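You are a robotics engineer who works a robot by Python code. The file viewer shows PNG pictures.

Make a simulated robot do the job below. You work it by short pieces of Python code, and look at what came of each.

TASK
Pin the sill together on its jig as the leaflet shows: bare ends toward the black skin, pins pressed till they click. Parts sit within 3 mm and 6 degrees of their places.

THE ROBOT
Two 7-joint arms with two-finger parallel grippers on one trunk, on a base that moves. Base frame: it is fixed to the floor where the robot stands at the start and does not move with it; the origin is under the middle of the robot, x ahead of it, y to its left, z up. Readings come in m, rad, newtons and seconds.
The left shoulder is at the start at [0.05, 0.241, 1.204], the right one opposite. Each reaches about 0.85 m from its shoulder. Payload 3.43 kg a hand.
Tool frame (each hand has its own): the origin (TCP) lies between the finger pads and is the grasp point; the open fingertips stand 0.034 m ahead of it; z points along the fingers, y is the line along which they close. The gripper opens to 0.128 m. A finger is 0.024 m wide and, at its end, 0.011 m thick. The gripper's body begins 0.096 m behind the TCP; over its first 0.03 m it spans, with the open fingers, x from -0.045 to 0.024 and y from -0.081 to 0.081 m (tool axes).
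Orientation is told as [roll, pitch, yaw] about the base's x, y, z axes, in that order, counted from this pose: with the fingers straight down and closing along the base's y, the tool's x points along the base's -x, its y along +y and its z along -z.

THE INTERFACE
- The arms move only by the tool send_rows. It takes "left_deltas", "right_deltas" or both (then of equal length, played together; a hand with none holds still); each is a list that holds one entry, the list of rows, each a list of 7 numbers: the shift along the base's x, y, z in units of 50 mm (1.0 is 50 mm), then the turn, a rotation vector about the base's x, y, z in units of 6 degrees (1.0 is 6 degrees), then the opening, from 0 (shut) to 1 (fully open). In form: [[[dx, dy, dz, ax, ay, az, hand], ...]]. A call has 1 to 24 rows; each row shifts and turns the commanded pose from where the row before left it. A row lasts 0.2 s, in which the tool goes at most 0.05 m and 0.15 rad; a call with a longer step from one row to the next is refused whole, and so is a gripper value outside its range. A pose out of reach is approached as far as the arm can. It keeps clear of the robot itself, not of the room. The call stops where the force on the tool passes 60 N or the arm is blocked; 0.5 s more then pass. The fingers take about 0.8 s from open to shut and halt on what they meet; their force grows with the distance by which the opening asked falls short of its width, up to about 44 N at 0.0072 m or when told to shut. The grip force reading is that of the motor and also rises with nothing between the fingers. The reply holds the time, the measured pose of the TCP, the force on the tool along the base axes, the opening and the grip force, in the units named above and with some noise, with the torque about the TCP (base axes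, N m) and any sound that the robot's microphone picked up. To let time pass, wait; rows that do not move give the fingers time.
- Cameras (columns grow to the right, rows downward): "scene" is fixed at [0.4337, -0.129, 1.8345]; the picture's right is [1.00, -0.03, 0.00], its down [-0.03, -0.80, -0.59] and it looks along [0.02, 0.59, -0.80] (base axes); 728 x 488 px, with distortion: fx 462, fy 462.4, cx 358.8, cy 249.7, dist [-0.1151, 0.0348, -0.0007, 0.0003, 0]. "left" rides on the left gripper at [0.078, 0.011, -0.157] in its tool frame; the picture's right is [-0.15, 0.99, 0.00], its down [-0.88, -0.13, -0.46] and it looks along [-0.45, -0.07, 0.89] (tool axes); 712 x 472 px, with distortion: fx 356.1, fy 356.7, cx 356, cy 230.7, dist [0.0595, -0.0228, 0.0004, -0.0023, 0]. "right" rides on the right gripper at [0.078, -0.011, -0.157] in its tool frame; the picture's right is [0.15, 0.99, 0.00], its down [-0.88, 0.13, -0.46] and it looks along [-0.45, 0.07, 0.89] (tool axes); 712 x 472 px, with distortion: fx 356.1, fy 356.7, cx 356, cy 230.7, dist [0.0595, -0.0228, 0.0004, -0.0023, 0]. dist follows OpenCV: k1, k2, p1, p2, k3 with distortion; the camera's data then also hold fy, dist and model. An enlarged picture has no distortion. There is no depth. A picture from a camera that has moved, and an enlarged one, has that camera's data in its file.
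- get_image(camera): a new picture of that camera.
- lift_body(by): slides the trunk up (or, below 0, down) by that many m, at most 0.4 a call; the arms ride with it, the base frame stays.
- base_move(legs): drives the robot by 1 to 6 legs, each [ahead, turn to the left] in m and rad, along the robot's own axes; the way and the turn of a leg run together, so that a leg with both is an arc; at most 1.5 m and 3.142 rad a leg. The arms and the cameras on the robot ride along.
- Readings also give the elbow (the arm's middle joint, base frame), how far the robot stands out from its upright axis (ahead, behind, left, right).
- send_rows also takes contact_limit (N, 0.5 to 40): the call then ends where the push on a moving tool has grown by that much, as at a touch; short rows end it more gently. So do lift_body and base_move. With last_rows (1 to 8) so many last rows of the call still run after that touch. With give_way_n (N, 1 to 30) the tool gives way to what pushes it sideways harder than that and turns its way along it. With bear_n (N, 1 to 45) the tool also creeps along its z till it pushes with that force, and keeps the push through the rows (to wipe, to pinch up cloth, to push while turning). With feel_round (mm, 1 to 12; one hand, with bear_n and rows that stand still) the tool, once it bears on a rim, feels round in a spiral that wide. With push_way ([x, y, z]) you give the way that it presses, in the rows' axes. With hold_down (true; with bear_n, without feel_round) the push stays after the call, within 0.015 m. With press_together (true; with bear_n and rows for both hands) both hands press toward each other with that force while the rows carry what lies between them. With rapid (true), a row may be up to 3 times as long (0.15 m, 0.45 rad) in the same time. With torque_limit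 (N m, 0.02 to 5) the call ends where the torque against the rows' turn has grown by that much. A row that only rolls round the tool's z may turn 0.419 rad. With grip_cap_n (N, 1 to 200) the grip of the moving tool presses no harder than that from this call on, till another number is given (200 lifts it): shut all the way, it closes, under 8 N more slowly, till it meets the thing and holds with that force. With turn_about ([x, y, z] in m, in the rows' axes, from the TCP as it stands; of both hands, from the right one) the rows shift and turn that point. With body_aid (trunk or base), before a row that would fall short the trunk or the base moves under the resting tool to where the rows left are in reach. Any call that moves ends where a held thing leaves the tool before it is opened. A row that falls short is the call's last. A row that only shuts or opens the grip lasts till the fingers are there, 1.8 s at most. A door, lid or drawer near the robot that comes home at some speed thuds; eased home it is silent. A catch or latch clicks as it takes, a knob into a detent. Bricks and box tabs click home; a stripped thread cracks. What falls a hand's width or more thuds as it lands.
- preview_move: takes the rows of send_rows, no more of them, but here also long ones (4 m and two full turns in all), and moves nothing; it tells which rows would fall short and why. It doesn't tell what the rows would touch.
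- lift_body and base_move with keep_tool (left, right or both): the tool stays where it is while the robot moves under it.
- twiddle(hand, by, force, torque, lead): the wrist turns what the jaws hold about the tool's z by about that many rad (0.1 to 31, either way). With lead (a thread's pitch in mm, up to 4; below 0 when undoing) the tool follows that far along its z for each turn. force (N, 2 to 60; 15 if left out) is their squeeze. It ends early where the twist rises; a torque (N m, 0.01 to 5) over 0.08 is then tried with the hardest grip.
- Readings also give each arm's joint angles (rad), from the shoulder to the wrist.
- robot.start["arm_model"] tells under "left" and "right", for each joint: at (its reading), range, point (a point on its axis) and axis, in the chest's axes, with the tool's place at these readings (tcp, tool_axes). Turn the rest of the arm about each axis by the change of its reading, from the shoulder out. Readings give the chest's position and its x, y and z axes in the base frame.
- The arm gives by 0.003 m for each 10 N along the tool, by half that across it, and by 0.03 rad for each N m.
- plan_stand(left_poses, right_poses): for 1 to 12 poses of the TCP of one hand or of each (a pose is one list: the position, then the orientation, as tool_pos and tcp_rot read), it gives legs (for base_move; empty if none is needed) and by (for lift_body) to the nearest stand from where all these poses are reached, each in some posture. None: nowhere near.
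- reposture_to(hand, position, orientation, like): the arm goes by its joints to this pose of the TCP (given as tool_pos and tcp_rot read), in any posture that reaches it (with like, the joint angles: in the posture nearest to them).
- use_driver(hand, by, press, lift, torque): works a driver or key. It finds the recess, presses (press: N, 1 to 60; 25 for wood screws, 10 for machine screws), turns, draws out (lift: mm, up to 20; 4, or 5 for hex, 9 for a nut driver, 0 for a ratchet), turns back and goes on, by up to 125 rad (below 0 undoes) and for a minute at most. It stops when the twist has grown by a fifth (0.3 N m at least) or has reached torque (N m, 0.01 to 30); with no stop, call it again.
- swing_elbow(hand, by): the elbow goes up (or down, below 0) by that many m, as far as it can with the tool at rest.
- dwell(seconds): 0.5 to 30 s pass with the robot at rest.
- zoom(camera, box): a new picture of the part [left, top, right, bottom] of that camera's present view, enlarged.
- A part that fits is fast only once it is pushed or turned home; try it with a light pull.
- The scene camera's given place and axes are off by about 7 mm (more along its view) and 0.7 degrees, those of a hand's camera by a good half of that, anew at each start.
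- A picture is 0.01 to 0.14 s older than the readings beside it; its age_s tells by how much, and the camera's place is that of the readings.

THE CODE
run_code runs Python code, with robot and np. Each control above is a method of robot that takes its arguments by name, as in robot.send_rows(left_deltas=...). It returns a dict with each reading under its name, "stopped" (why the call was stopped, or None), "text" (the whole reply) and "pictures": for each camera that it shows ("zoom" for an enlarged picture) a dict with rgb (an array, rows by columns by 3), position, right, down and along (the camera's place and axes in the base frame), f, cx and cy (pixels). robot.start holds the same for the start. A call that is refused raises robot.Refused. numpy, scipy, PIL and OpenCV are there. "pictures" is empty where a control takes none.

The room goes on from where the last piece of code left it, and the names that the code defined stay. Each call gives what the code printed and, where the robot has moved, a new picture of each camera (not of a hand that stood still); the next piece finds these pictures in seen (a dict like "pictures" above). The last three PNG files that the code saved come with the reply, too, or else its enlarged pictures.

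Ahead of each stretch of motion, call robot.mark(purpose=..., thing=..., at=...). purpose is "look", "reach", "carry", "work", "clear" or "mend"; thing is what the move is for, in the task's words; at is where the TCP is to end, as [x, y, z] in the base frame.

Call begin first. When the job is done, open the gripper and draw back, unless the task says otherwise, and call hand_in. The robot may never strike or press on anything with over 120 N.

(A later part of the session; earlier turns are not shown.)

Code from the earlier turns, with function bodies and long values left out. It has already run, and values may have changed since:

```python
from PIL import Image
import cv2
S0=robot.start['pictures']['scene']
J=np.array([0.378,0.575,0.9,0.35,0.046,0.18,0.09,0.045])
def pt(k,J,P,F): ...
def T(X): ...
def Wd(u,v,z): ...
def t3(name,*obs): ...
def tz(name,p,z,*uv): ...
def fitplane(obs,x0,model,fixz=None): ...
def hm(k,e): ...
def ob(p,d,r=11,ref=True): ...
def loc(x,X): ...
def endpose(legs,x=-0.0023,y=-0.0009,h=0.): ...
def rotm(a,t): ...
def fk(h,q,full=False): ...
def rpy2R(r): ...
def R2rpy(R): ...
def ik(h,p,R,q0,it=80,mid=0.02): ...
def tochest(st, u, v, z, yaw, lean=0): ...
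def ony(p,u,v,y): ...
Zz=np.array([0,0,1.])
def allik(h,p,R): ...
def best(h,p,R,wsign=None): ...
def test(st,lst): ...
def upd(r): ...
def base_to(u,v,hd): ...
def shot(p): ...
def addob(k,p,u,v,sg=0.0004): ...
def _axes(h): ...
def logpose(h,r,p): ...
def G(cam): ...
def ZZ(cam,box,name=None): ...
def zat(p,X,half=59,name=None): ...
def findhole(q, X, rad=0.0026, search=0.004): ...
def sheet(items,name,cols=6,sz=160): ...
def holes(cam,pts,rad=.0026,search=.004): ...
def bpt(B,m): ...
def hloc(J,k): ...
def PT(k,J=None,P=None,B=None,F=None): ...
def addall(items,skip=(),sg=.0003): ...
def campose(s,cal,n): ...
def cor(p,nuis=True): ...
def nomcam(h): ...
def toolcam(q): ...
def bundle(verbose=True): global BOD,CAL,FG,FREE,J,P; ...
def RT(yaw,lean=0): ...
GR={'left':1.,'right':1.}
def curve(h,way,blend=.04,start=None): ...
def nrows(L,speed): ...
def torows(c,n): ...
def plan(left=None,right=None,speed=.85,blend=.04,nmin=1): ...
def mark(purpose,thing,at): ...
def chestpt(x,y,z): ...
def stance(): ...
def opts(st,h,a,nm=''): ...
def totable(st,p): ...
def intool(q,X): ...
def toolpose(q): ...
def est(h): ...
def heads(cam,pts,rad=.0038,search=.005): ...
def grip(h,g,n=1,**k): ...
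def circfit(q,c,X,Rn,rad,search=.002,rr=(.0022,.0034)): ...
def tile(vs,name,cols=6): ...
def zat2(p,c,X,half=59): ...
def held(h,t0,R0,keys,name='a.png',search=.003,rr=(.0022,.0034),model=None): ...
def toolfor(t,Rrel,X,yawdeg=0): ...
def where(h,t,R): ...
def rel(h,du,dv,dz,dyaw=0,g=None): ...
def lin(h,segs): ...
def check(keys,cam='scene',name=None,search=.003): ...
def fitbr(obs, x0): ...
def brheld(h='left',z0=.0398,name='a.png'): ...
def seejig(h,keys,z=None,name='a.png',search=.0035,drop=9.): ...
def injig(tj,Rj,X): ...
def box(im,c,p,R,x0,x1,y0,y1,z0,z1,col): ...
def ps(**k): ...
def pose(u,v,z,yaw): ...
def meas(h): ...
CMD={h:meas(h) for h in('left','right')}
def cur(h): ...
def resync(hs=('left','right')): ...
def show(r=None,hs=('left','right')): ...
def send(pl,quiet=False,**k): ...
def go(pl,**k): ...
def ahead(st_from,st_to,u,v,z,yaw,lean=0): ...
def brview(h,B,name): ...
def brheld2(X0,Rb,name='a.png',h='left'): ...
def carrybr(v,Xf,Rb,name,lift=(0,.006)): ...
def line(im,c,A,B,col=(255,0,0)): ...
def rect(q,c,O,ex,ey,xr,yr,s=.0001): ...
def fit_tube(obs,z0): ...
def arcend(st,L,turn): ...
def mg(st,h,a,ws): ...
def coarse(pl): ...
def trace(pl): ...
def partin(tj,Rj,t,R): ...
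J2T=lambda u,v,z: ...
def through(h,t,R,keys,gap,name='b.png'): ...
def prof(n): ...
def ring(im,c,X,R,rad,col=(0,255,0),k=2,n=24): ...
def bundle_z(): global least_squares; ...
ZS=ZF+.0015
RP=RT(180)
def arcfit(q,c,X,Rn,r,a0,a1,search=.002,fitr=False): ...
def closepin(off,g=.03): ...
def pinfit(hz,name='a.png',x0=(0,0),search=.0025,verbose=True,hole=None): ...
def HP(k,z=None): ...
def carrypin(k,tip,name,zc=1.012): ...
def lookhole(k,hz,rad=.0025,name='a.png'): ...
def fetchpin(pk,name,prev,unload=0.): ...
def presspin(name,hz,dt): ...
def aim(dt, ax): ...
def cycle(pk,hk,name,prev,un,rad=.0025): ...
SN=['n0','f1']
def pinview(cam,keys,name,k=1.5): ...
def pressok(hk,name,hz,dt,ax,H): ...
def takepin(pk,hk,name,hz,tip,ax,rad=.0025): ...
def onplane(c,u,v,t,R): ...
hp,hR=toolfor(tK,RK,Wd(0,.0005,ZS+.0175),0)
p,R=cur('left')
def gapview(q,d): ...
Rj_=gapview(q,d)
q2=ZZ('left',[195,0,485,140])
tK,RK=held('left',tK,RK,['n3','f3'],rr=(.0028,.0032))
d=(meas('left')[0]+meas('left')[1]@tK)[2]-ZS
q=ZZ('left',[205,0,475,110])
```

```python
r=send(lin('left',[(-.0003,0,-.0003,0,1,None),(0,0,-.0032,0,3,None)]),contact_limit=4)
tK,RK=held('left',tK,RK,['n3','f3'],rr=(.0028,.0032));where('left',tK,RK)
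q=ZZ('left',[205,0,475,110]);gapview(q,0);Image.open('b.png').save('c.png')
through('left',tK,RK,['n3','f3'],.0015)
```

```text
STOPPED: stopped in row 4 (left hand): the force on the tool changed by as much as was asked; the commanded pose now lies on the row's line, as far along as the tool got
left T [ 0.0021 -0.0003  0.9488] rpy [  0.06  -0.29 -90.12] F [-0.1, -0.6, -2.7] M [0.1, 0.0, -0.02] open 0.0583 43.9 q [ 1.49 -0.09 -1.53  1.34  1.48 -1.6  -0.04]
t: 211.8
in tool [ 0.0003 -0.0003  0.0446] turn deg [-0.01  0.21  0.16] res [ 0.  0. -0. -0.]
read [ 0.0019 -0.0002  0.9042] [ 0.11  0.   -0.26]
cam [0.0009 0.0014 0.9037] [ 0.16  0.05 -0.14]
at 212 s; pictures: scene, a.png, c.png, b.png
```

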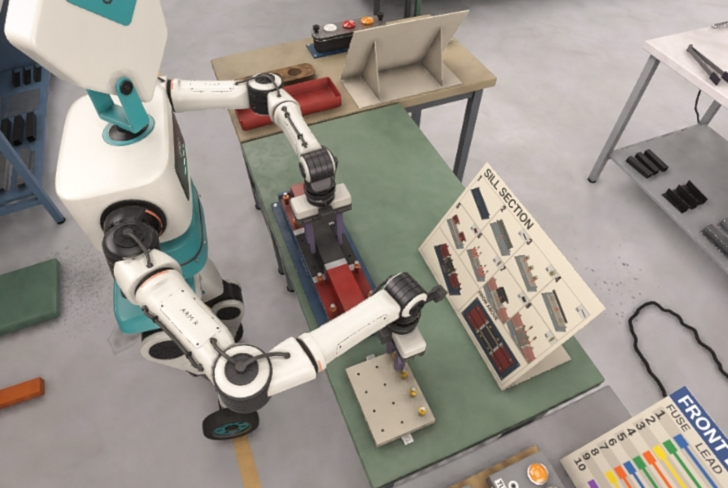

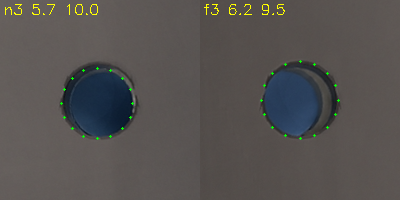

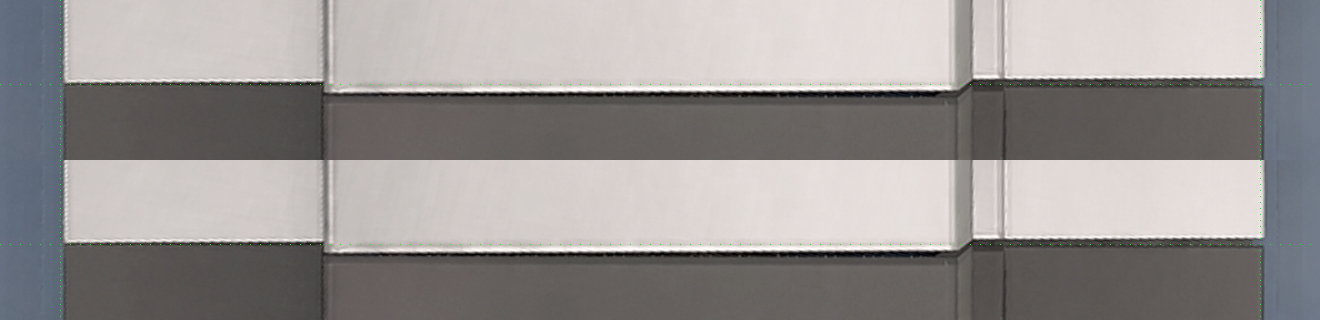

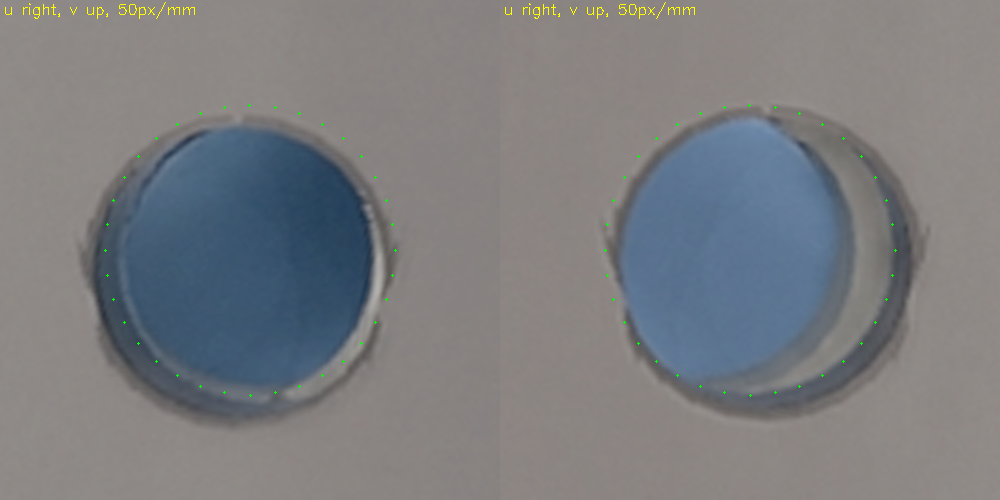

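```python
hz=(intool(G('right'),PT('p23'))[2]+meas('right')[0][2]-PT('p23')[2])/2
tip,ax,_=pinfit(hz,'b.png',search=.004);c=tip-ax*.04;assert np.hypot(*c[:2])<.004
d=cur('right')[1]@np.array([c[0]*.7,c[1]*.8,0])/.05
mark('clear','the black skin (left hand); the right grips the first brass pin',cur('left')[0]+[0,0,.05])
r=send({'right_deltas':[[[float(d[0]),float(d[1]),0,0,0,0,.17],[0,0,0,0,0,0,.03]]],'left_deltas':[[[0,0,0,0,0,0,.5],[0,0,0,0,0,0,.62]]]})
assert .0125<r['right_opening']<.017 and r['left_opening']>.07
hz=(2*hz+intool(G('right'),PT('p23'))[2]+meas('right')[0][2]-PT('p23')[2])/4
tip,ax,_=pinfit(hz,None,search=.0035);tip=np.array([tip[0]*.7,0,tip[2]])
tK2,RK2=held('left',tK,RK,['n2','f2','n3','f3'],rr=(.0028,.0032),name='c.png')
p,R=cur('right');tg=HP('f2')+[0,0,.008]-RP@tip;pl_,Rl_=cur('left')
mark('carry','the first brass pin',tg-[0,0,.025])
pl=plan(right=[(np.r_[p[:2],1.012],None,None),(np.r_[tg[:2],1.012],RP,None),(tg,None,None)],left=[(np.r_[pl_[:2],1.02],None,None),(Wd(-.03,.36,1.07),RT(-80),1.)],blend=.028,speed=.9)
print(trace(pl).round(3)[::2])
r=go(pl)
dt,ax,H=lookhole('f2',hz,.0029)
```

```text
{'head': ([-1.09, 0.59, 3.73], 12.5), 'foot': ([-0.58, 0.2, 41.23], 8.4)} tilt [ 0.8 -0.6] tip [-0.35  0.02 58.73] 
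right T [ 0.0428 -0.3287  0.9151] rpy [  0.23  -0.06 179.87] F [-0.8, -0.1, 0.7] M [-0.01, -0.01, 0.0] open 0.0142 42.7 q [ 1.37  1.11 -1.45  1.47 -1.66  1.5   0.26]
left T [ 0.0022 -0.0003  0.9488] rpy [  0.06  -0.29 -90.12] F [0.2, 0.1, 0.5] M [0.01, 0.0, 0.02] open 0.0791 0.0 q [ 1.49 -0.09 -1.53  1.34  1.48 -1.6  -0.04]
t: 213.0
{'head': ([-0.36, 0.36, 3.73], 12.3), 'foot': ([0.2, -0.2, 41.23], 9.4)} tilt [ 0.9 -0.9] tip [ 0.46 -0.46 58.73] 
in tool [ 0.0003 -0.0002  0.0447] turn deg [-0.09 -0.1  -0.12] res [-1.3 -0.5  0.   0.2  0.7  1.3  0.3 -1. ]
[[  0.002  -0.      0.966 -90.12    0.043  -0.329   0.932 179.924]
 [ -0.001   0.032   1.025 -89.204   0.043  -0.323   1.004 179.926]
 [ -0.008   0.115   1.036 -86.881   0.044  -0.246   1.012 179.946]
 [ -0.016   0.198   1.047 -84.557   0.045  -0.167   1.012 179.967]
 [ -0.023   0.28    1.059 -82.234   0.046  -0.088   1.012 179.989]
 [ -0.029   0.349   1.068 -80.313   0.047  -0.045   0.98  180.   ]]
left T [-0.0306  0.3599  1.0694] rpy [  0.    -0.34 -79.69] F [-0.4, 0.6, 0.1] M [0.01, 0.06, 0.0] open 0.1267 0.0 q [ 1.64  1.08 -1.28  2.18  1.81 -1.84 -0.16]
right T [ 0.0475 -0.0445  0.9693] rpy [  0.23   0.   179.87] F [-0.2, -0.6, 0.6] M [0.02, 0.03, -0.01] open 0.0142 42.4 q [ 1.48  0.61 -1.44  1.72 -1.64  1.66  1.01]
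t: 215.9
{'head': ([-0.6, 0.3, 3.73], 16.3), 'foot': ([0.36, -0.09, 41.23], 8.8)} tilt [ 1.5 -0.6] tip [ 0.8  -0.27 58.73] hole [-0.13 -0.68 66.49] 7.0
expected [-0.5 -0.  66.5] tip to hole (u,v,z) mm [-0.93  0.37 -7.77]
at 216 s; pictures: scene, right, left, b.png, c.png, a.png
```

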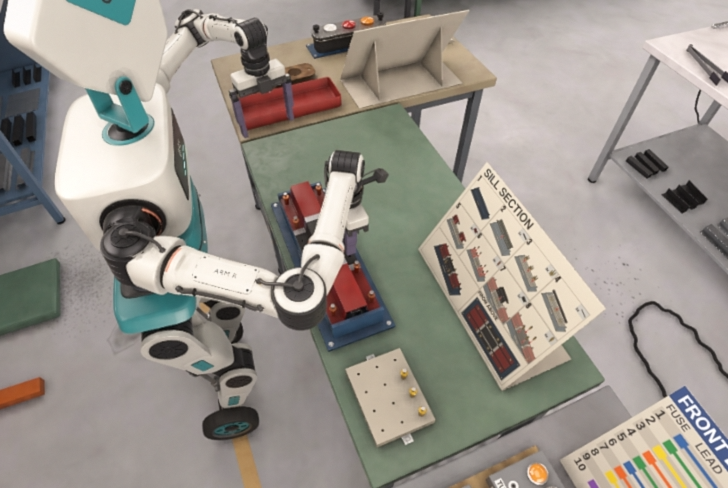

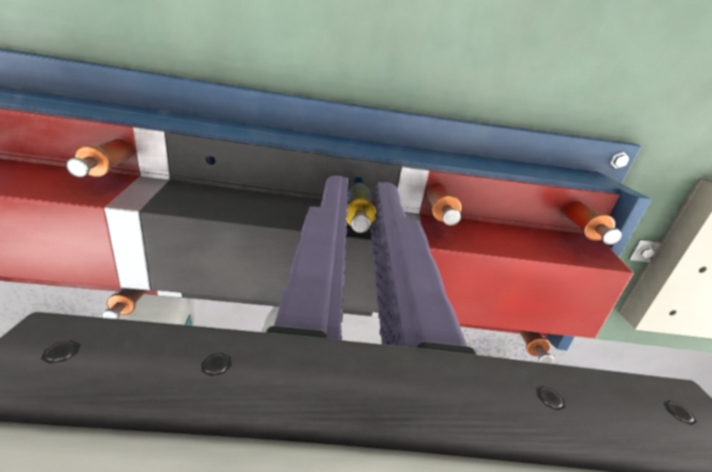

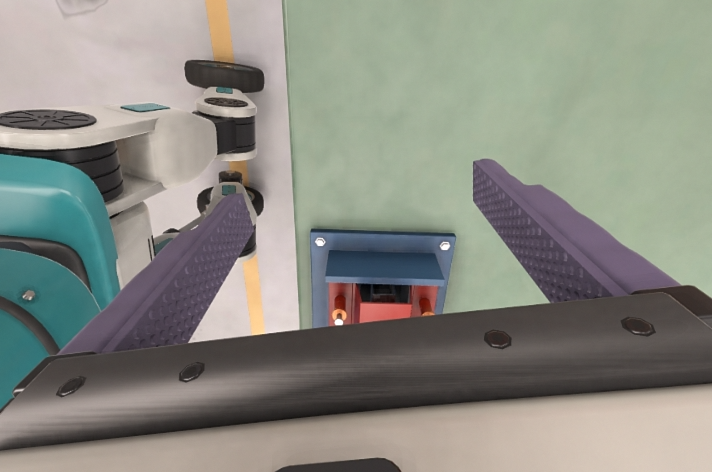

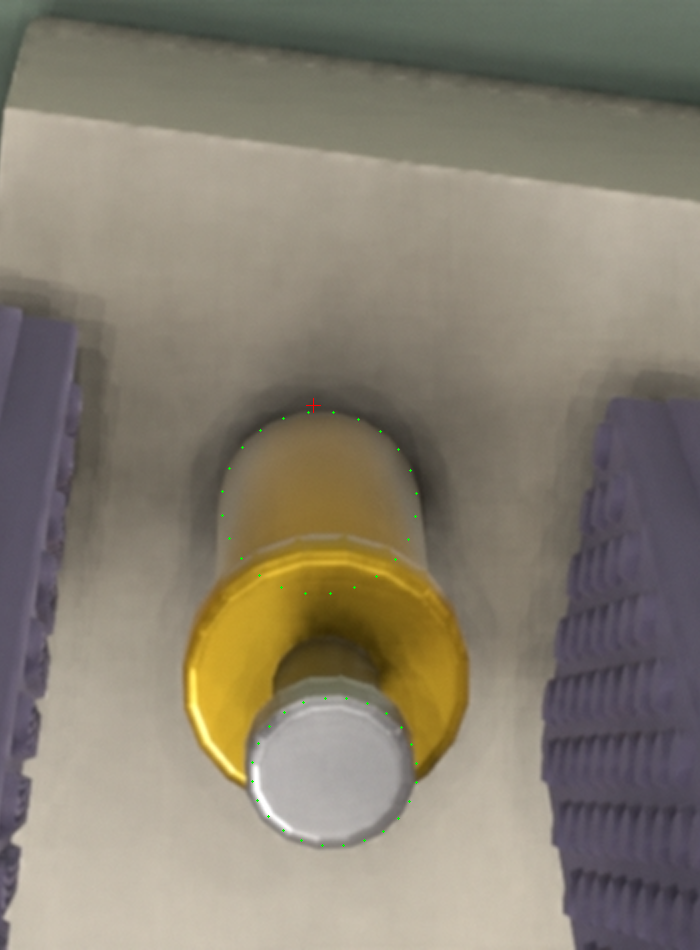

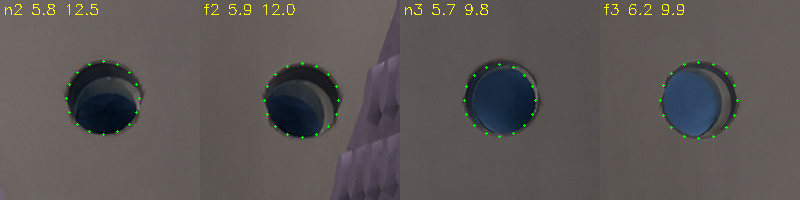

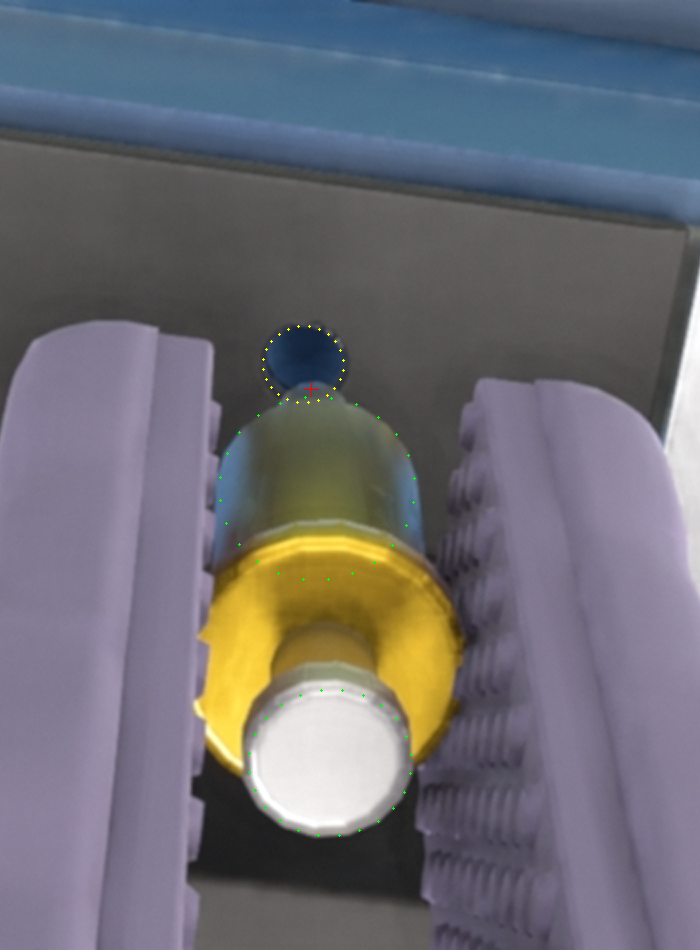

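```python
def pressok(hk,name,hz,dt,ax,H):
    assert H[2]>5 and np.hypot(*dt[:2])<.004
    r,un=presspin(name,hz,aim(dt,ax))
    assert 'snap' in r['text'] and not r['stopped'] and meas('right')[0][2]<.9485,'no snap'
    SN.append(hk);return float(np.clip(un,.009,.0115))
un=pressok('f2','the first brass pin',hz,dt,ax,H)
hz,dt,ax,H=cycle('p22','n3','the second brass pin','the first brass pin',un,.003)
```

```text
right T [ 0.0465 -0.0443  0.9445] rpy [  0.17   0.34 179.93] F [-1.9, -3.3, 20.3] M [-0.11, 0.05, -0.02] open 0.0141 40.7 q [ 1.44  0.61 -1.47  1.72 -1.68  1.61  1.01]
t: 218.1 | heard: snap
foot above skin mm 0.6 overtravel mm 9.9
released at [ 0.0476 -0.0444  0.9445] 0.0262 [0.1, 0.3, -0.4] []
right T [ 0.0436 -0.3749  0.915 ] rpy [  -0.17   -0.06 -179.96] F [-0.4, 0.3, 0.4] M [0.0, 0.0, -0.02] open 0.0302 0.0 q [ 1.35  1.13 -1.43  1.33 -1.65  1.5   0.1 ]
t: 222.1
{'head': ([-1.42, -0.25, 3.86], 12.6), 'foot': ([-0.92, -0.36, 41.36], 7.1)} tilt [ 0.8 -0.2] tip [-0.68 -0.41 58.86] 
right T [ 0.0431 -0.3731  0.9151] rpy [  -0.17    0.   -179.96] F [-0.2, 0.5, -0.8] M [0.0, 0.03, 0.02] open 0.0142 42.0 q [ 1.35  1.13 -1.43  1.34 -1.65  1.5   0.11]
t: 223.1
{'head': ([0.42, -0.08, 4.04], 12.5), 'foot': ([0.92, 0.14, 41.54], 7.7)} tilt [0.8 0.3] tip [ 1.16  0.24 59.04] 
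right T [-0.0486  0.0457  0.9693] rpy [  0.29  -0.06 179.98] F [0.7, -0.7, -1.1] M [0.01, 0.01, 0.01] open 0.0142 42.4 q [ 1.5   0.46 -1.48  2.01 -1.6   1.66  1.45]
t: 226.4
{'head': ([0.41, -0.09, 4.04], 12.8), 'foot': ([1.14, 0.13, 41.54], 7.8)} tilt [1.1 0.3] tip [ 1.48  0.24 59.04] hole [ 2.43  0.11 65.76] 7.7
expected [ 2.   0.1 65.8] tip to hole (u,v,z) mm [ 0.95  0.09 -6.72]
at 226 s; pictures: scene, right, b.png, a.png
```

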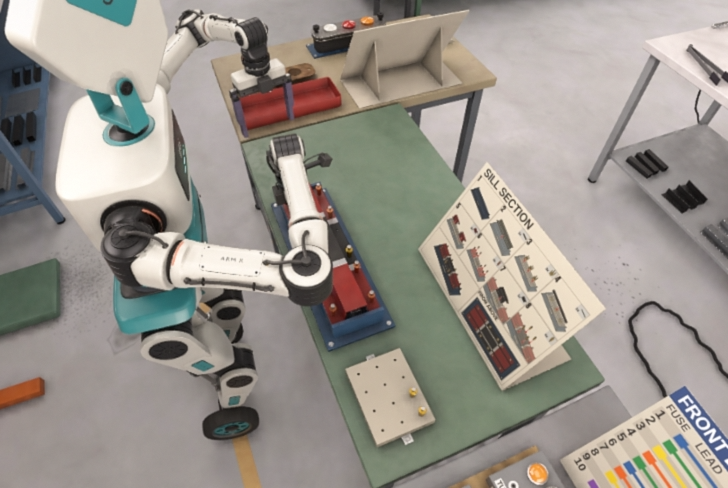

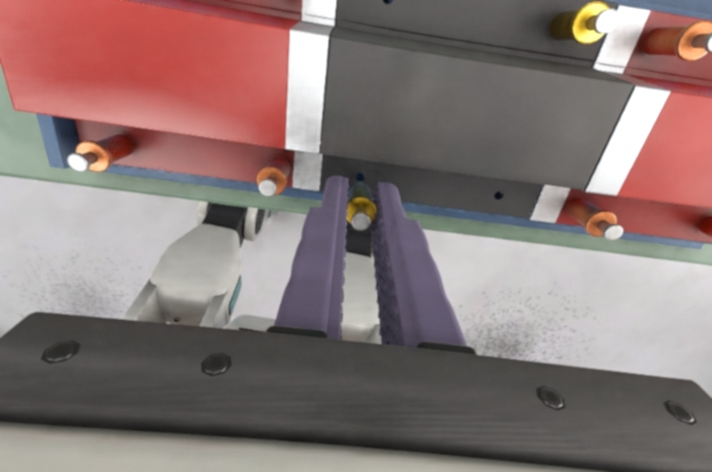

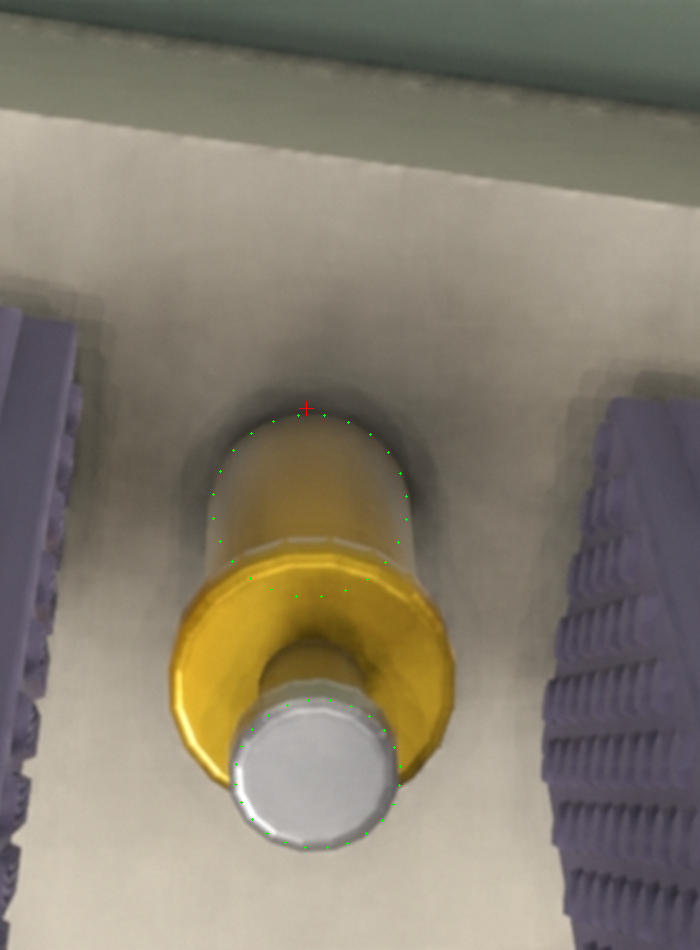

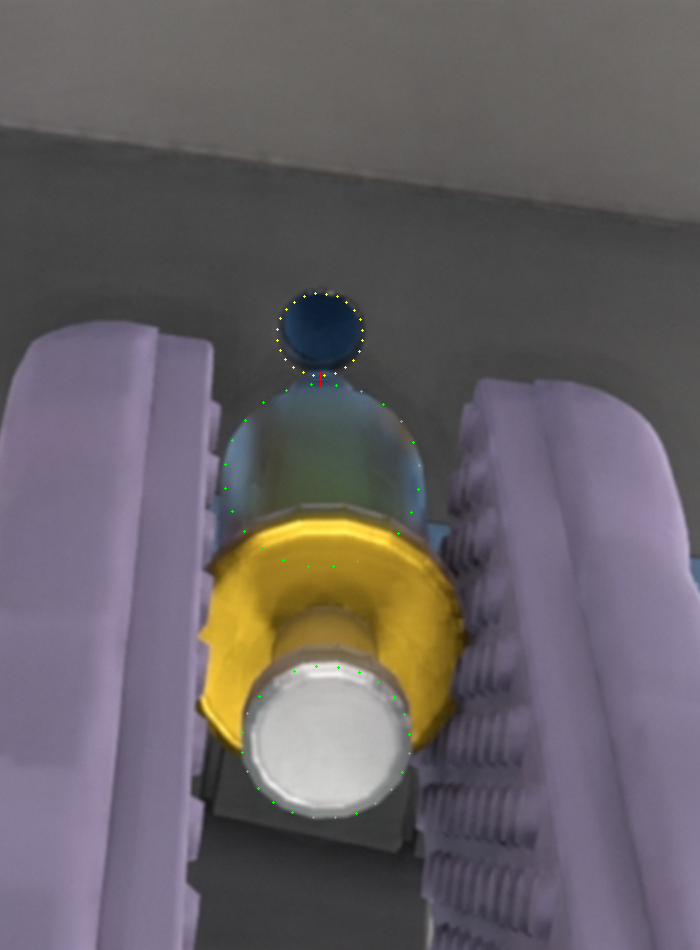

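```python
un=pressok('n3','the second brass pin',hz,dt,ax,H)
hz,dt,ax,H=cycle('p21','n2','the third brass pin','the second brass pin',un,.003)
```

```text
right T [-0.0472  0.0442  0.9454] rpy [   0.29    0.17 -179.9 ] F [-1.1, -3.6, 23.6] M [-0.11, -0.01, -0.03] open 0.0133 37.7 q [ 1.45  0.46 -1.52  2.   -1.67  1.62  1.44]
t: 228.7 | heard: snap
foot above skin mm 1.2 overtravel mm 9.6
released at [-0.0471  0.0456  0.9441] 0.0272 [0.4, 0.2, -0.3] []
right T [ 0.0418 -0.4169  0.9163] rpy [   0.06   -0.11 -179.67] F [-0.2, -1.6, -0.8] M [0.0, -0.02, 0.02] open 0.0305 0.1 q [ 1.3   1.12 -1.36  1.19 -1.67  1.5  -0.04]
t: 233.3
{'head': ([0.09, 0.31, 5.18], 12.3), 'foot': ([0.82, 0.09, 42.68], 8.6)} tilt [ 1.1 -0.3] tip [ 1.16 -0.02 60.18] 
right T [ 0.0434 -0.4176  0.9152] rpy [ -0.06  -0.06 179.87] F [0.0, -0.1, 1.0] M [0.01, 0.01, 0.01] open 0.0147 42.2 q [ 1.3   1.12 -1.35  1.18 -1.67  1.5  -0.04]
t: 234.4
{'head': ([-0.7, 0.08, 4.37], 12.7), 'foot': ([-0.08, -0.2, 41.87], 9.6)} tilt [ 0.9 -0.4] tip [ 0.2  -0.33 59.37] 
right T [-0.0474 -0.0458  0.9703] rpy [ -0.06  -0.06 179.87] F [0.2, -0.4, -0.3] M [-0.01, 0.0, -0.01] open 0.0147 41.8 q [ 1.42  0.75 -1.38  2.12 -1.62  1.7   1.25]
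t: 237.4
{'head': ([-0.54, 0.36, 4.37], 13.8), 'foot': ([0.08, -0.09, 41.87], 7.1)} tilt [ 0.9 -0.7] tip [ 0.36 -0.3  59.37] hole [ 0.7  -0.16 67.01] 7.0
expected [ 0.5 -0.5 67. ] tip to hole (u,v,z) mm [ 0.33 -0.13 -7.64]
at 237 s; pictures: scene, right, b.png, a.png
```

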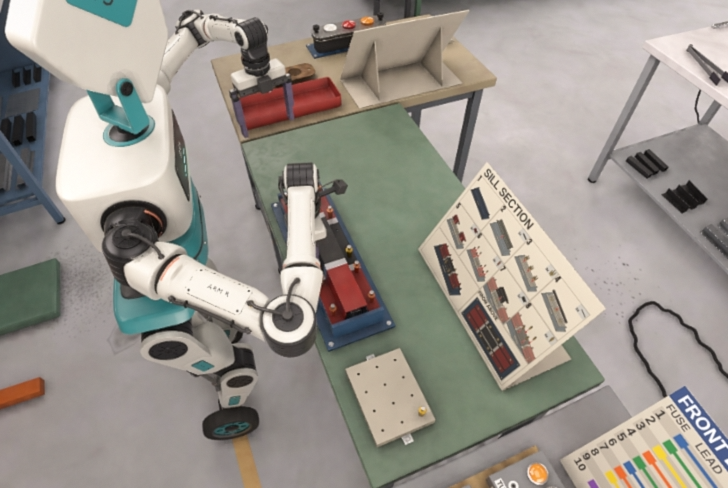

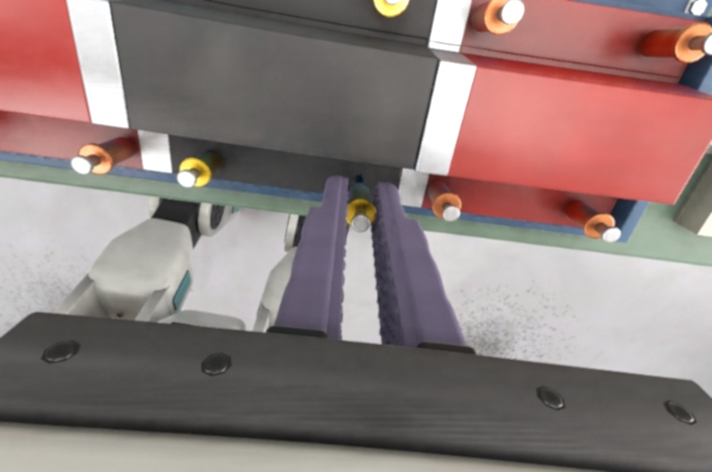

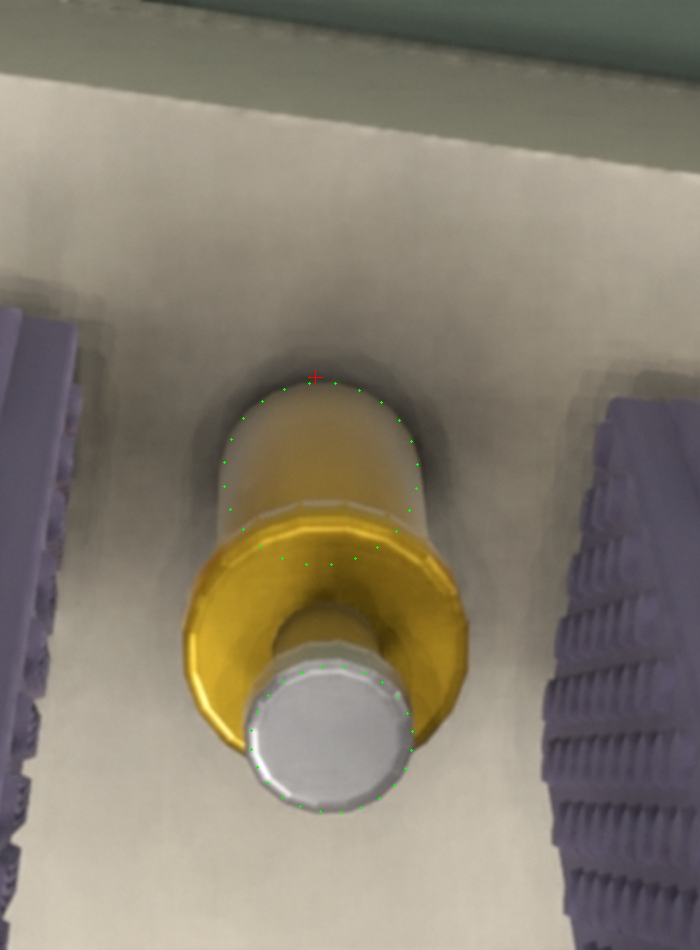

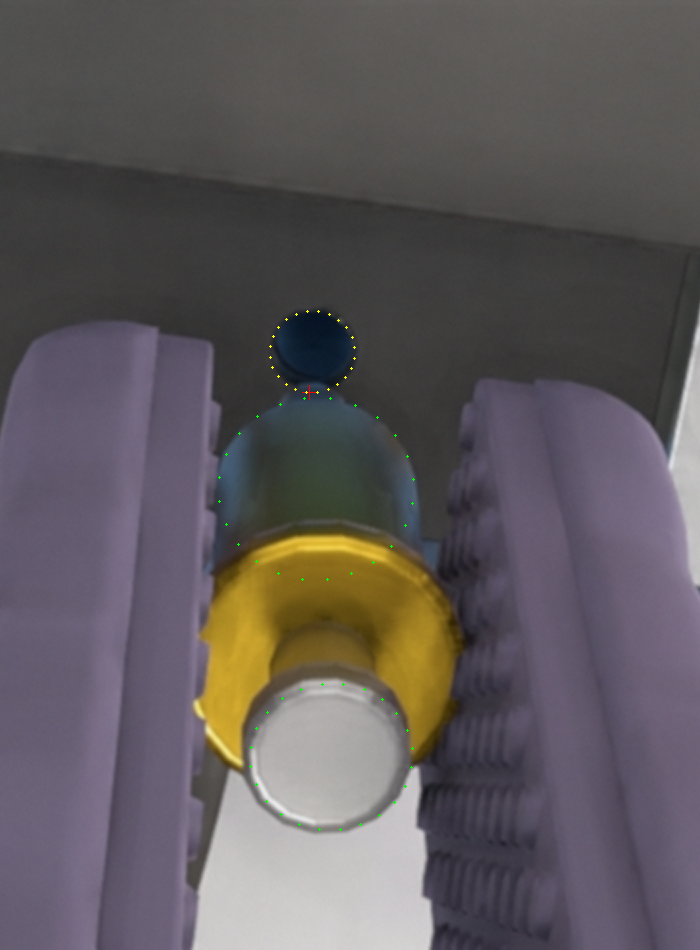

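```python
un=pressok('n2','the third brass pin',hz,dt,ax,H)
hz,dt,ax,H=cycle('p20','f3','the fourth brass pin','the third brass pin',un,.003)
```

```text
right T [-0.0465 -0.0451  0.9445] rpy [  0.06   0.29 179.7 ] F [-2.7, -2.7, 23.9] M [-0.08, 0.04, 0.0] open 0.0147 41.6 q [ 1.37  0.76 -1.41  2.11 -1.69  1.66  1.24]
t: 239.7 | heard: snap
foot above skin mm -0.0 overtravel mm 9.0
released at [-0.0451 -0.0442  0.9447] 0.0273 [0.1, 0.8, 0.0] []
right T [ 0.0419 -0.4618  0.9171] rpy [ -0.06   0.06 179.98] F [0.6, -0.1, -0.4] M [0.0, -0.01, 0.0] open 0.0305 0.0 q [ 1.28  1.09 -1.29  1.   -1.69  1.52 -0.2 ]
t: 244.5
{'head': ([0.7, -0.58, 5.01], 11.7), 'foot': ([1.26, -0.81, 42.51], 8.0)} tilt [ 0.9 -0.3] tip [ 1.53 -0.91 60.01] 
right T [ 0.0438 -0.4612  0.9164] rpy [  0.06   0.06 179.98] F [0.0, -0.1, -1.0] M [-0.01, 0.03, 0.02] open 0.0144 42.3 q [ 1.29  1.09 -1.29  1.   -1.7   1.52 -0.2 ]
t: 245.6
{'head': ([0.31, -0.08, 4.83], 12.2), 'foot': ([0.76, 0.08, 42.33], 9.4)} tilt [0.7 0.3] tip [ 0.97  0.16 59.83] 
right T [0.0461 0.0473 0.97  ] rpy [  0.06   0.06 179.98] F [-0.6, 0.1, 0.8] M [0.0, -0.03, 0.02] open 0.0144 43.1 q [ 1.43  0.36 -1.41  1.63 -1.7   1.69  1.16]
t: 249.1
{'head': ([0.36, -0.04, 4.83], 15.0), 'foot': ([0.75, 0.13, 42.33], 8.6)} tilt [0.6 0.3] tip [ 0.93  0.21 59.83] hole [ 1.66  1.1  67.16] 6.6
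expected [ 1.   1.5 67.2] tip to hole (u,v,z) mm [ 0.74 -0.89 -7.33]
at 249 s; pictures: scene, right, b.png, a.png
```

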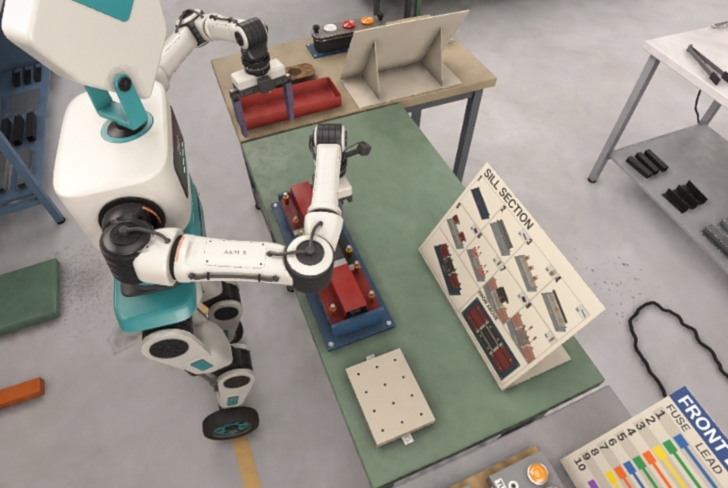

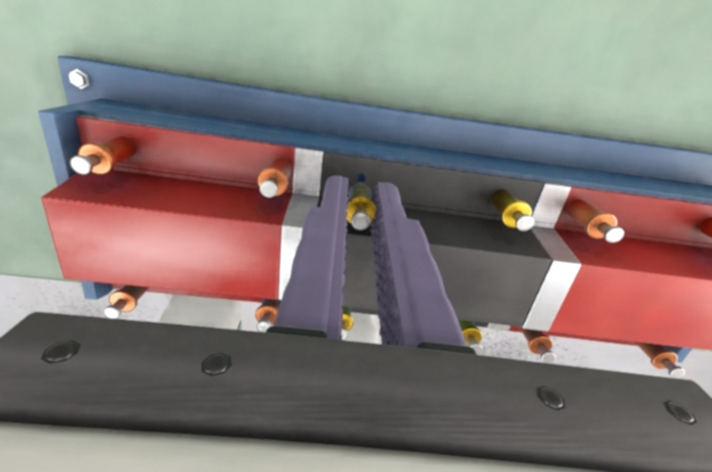

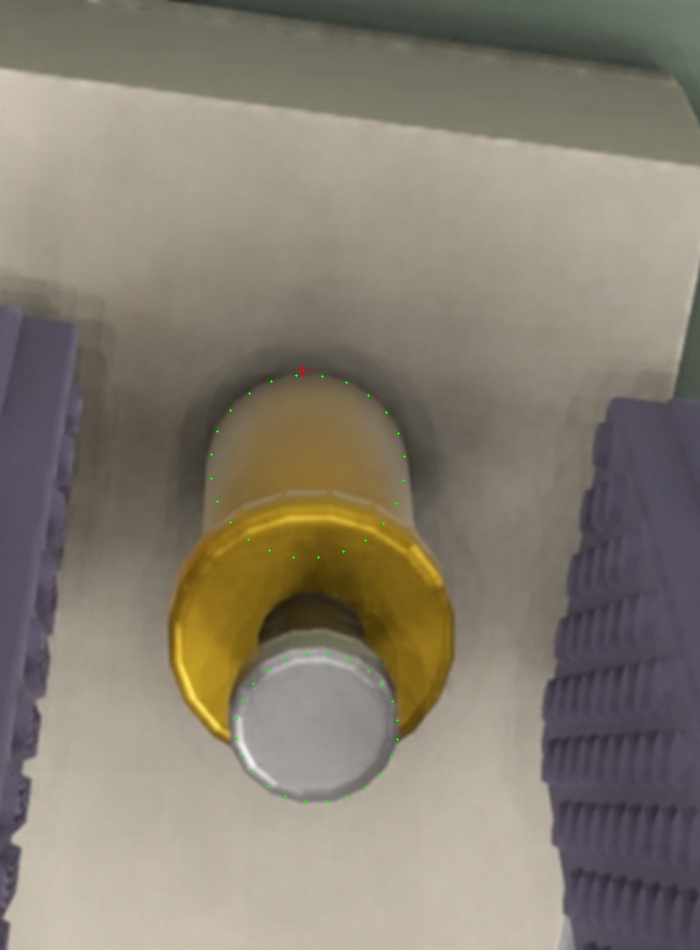

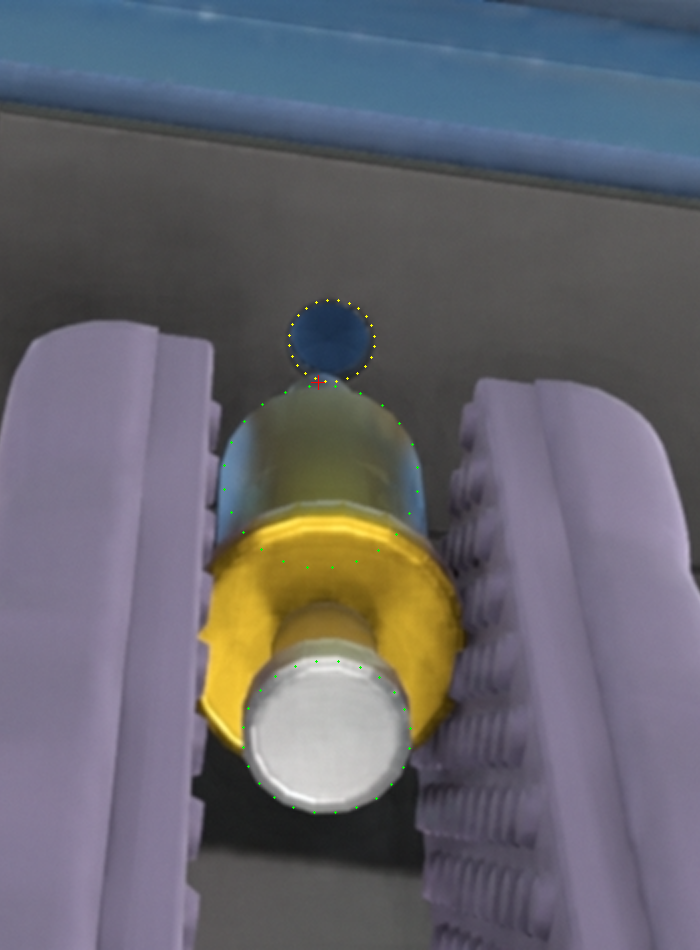

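```python
un=pressok('f3','the fourth brass pin',hz,dt,ax,H);print(SN)
p,R=cur('right');end=Wd(-.03,-.43,1.05);mark('clear','the pinned sill',end);un-=.0005
r=upd(robot.send_rows(right_deltas=[[[0,0,un/.05/2,0,0,0,GR['right']]]*2+[[0,0,0,0,0,0,.21]]]));GR['right']=.21
CMD['right']=(.5*(p+[0,0,un]+meas('right')[0]),R);p,R=cur('right');assert r['right_opening']>.02
r=go(plan(right=[(np.r_[p[:2],1.03],None,.21),(end,None,1.)],blend=.025,speed=.85));show()
sf=ZZ('scene',[255,165,415,355],'a.png')
pinview('scene',['n0','n1','n2','n3','n4','n5','f0','f1','f2','f3','f4','f5'],'b.png')
```

```text
right T [0.046  0.0453 0.9472] rpy [  0.11   0.34 179.98] F [-1.7, -3.6, 22.7] M [-0.12, 0.01, -0.01] open 0.0133 38.3 q [ 1.39  0.36 -1.43  1.62 -1.74  1.65  1.15]
t: 251.5 | heard: snap
foot above skin mm 2.2 overtravel mm 11.2
['n0', 'f1', 'n1', 'f0', 'n5', 'f4', 'n4', 'f5', 'f2', 'n3', 'n2', 'f3']
right T [-0.0296 -0.4309  1.0482] rpy [   0.17    0.23 -179.96] F [0.7, 0.4, 0.0] M [0.04, -0.02, -0.01] open 0.1279 0.0 q [ 1.44  1.36 -1.19  1.45 -1.63  1.82 -0.01]
t: 256.1
left T [-0.0325  0.3603  1.0704] rpy [ -0.11  -0.23 -79.69] F [-0.5, 0.5, 0.2] M [0.01, 0.01, -0.03] open 0.1267 0.1 q [ 1.53  1.08 -1.19  2.2   1.76 -1.86 -0.15]
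right T [-0.0296 -0.4309  1.0482] rpy [   0.17    0.23 -179.96] F [0.7, 0.4, 0.0] M [0.04, -0.02, -0.01] open 0.1279 0.0 q [ 1.44  1.36 -1.19  1.45 -1.63  1.82 -0.01]
t: 256.1
at 256 s; pictures: scene, right, a.png, b.png
```

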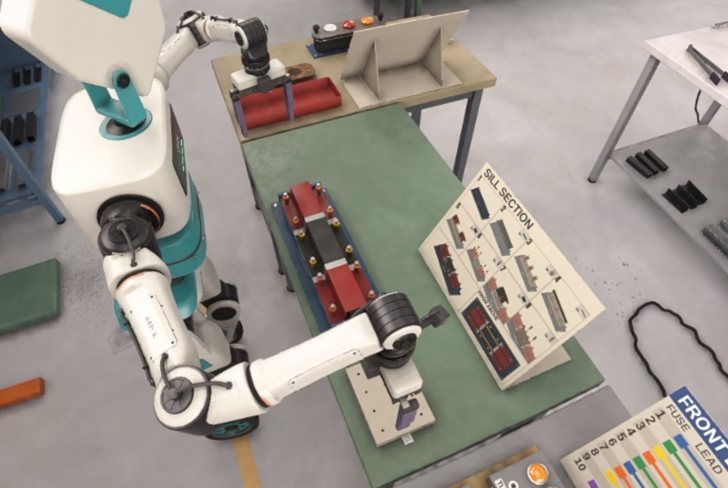

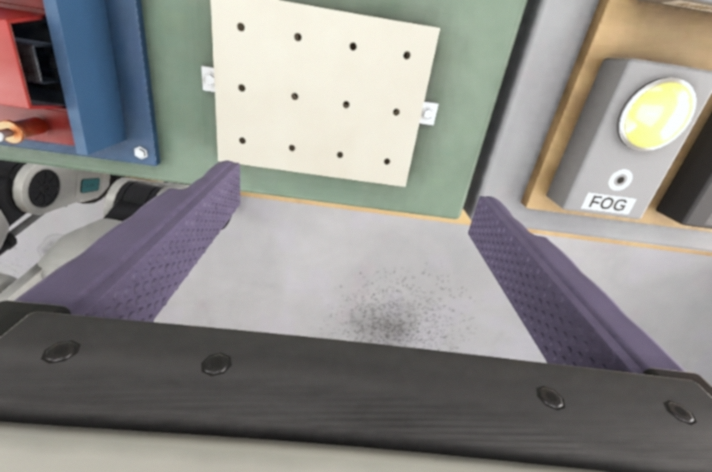

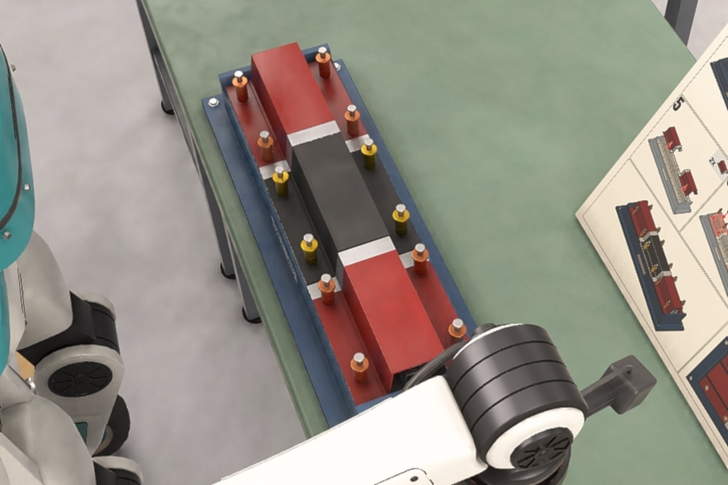

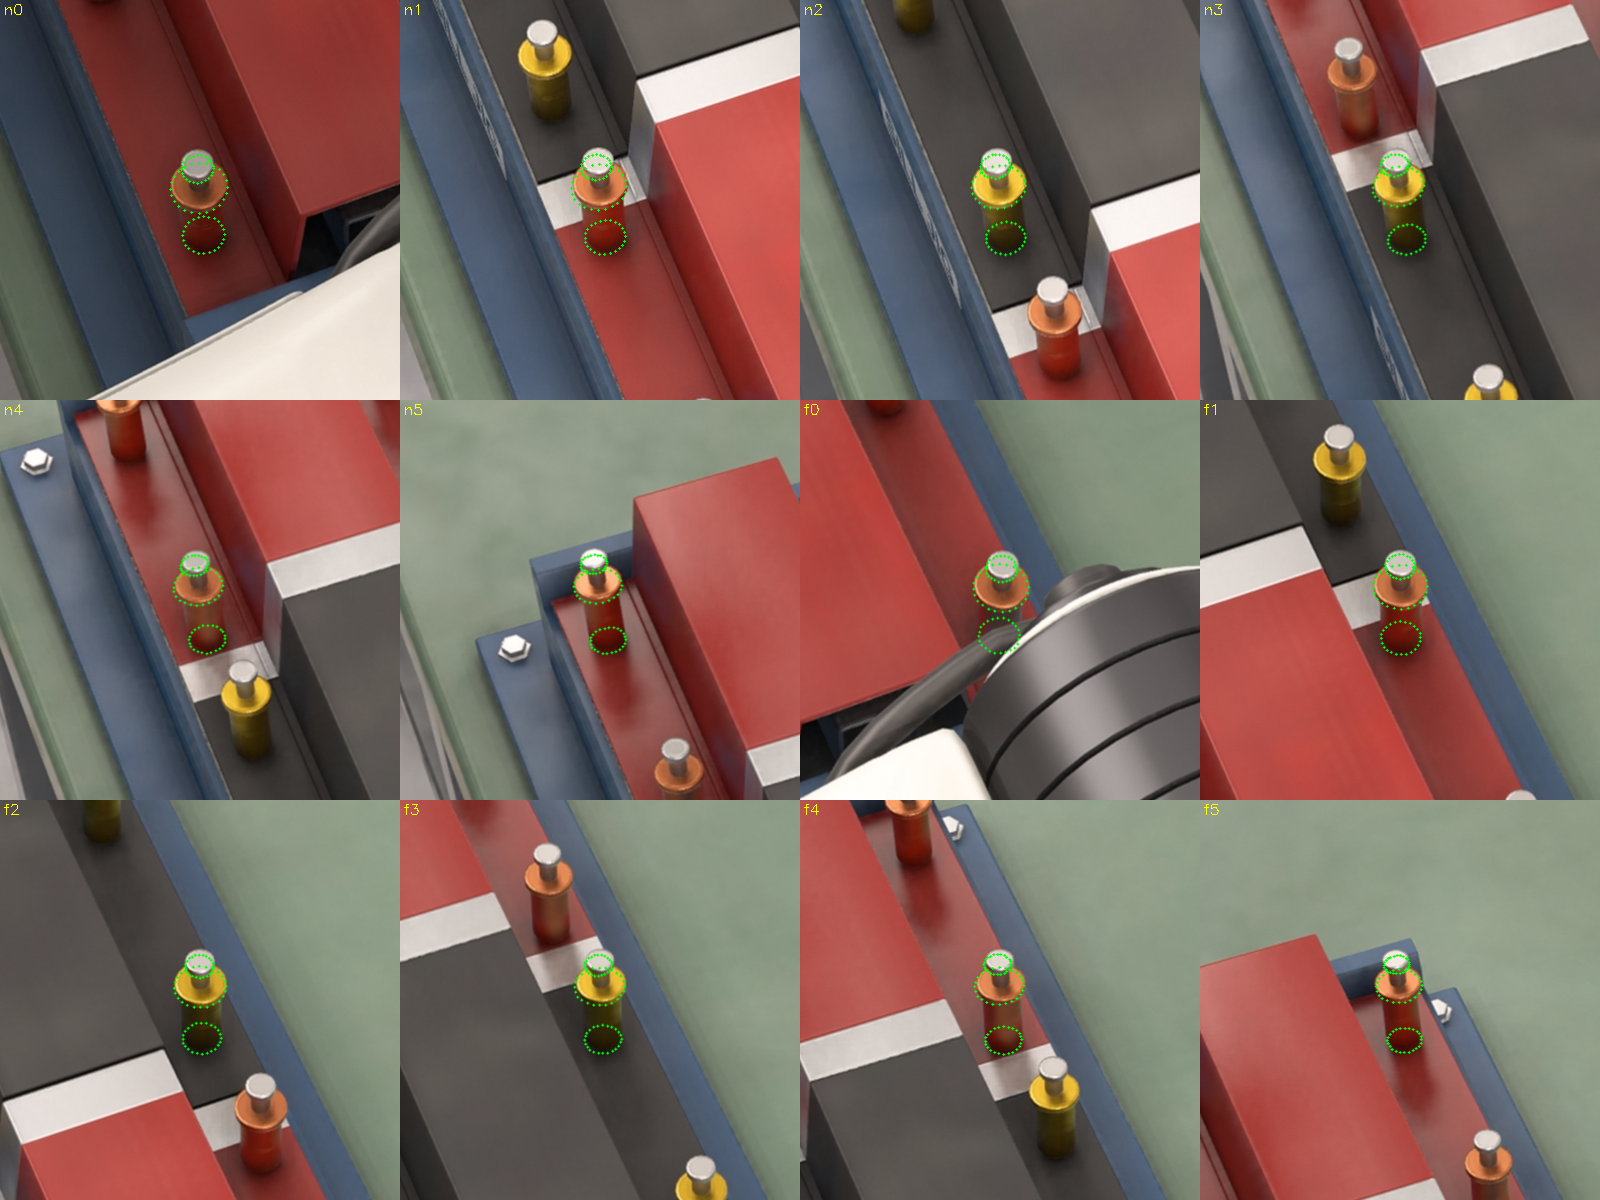

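```python
sf=ZZ('scene',[265,170,400,330]);c=cor(sf)
im=rect(sf,c,Wd(0,0,ZS+.0368),Wd(0,1,0)-Wd(0,0,0),Wd(1,0,0)-Wd(0,0,0),(-.23,.23),(-.06,.06),.0003).copy()
for v in(-.2095,-.07,.07,.2095): im[::4,int(round((v+.23)/.0003))]=(0,255,0)
for u in(-.026,.026): im[int(round((u+.06)/.0003)),::6]=(0,255,0)
Image.fromarray(im).save('a.png')
now=G('scene')['rgb'];df=np.abs(cv2.GaussianBlur(now,(0,0),1).astype(int)-cv2.GaussianBlur(S0['rgb'],(0,0),1)).max(2)
Image.fromarray(np.hstack([now,np.repeat(np.clip(df*4,0,255).astype(np.uint8)[...,None],3,2)])).save('b.png')
```

```text
at 256 s; pictures: a.png, b.png
```

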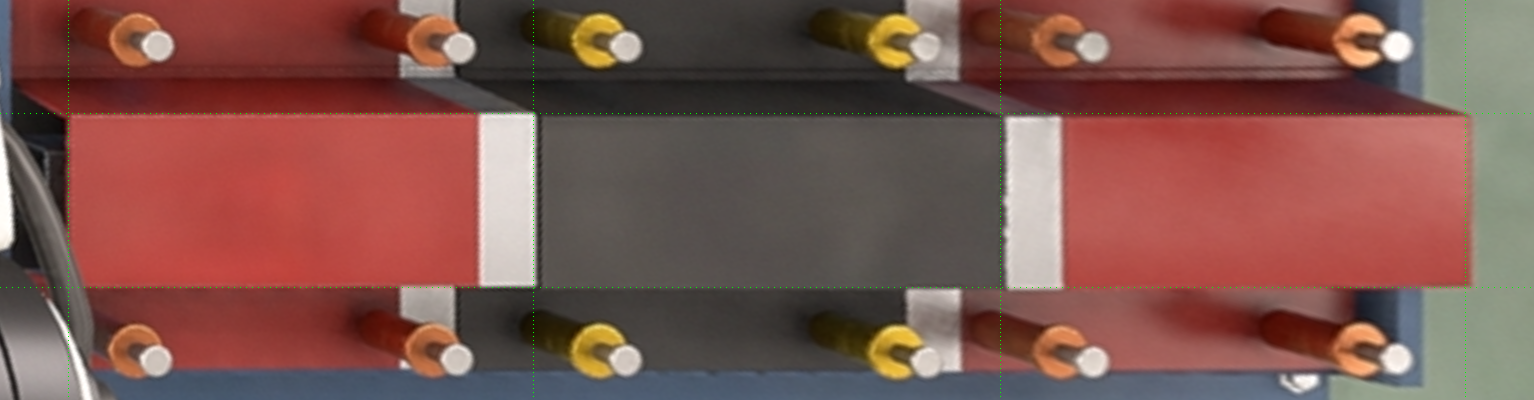

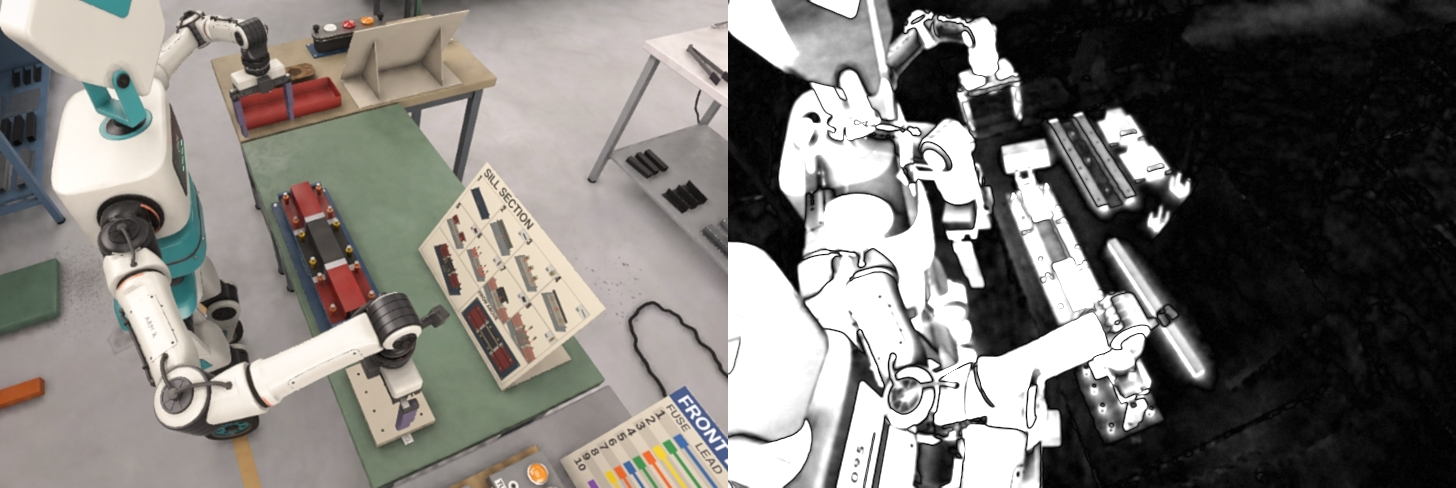

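Request:
hand_in()

```text
Handed in.
```

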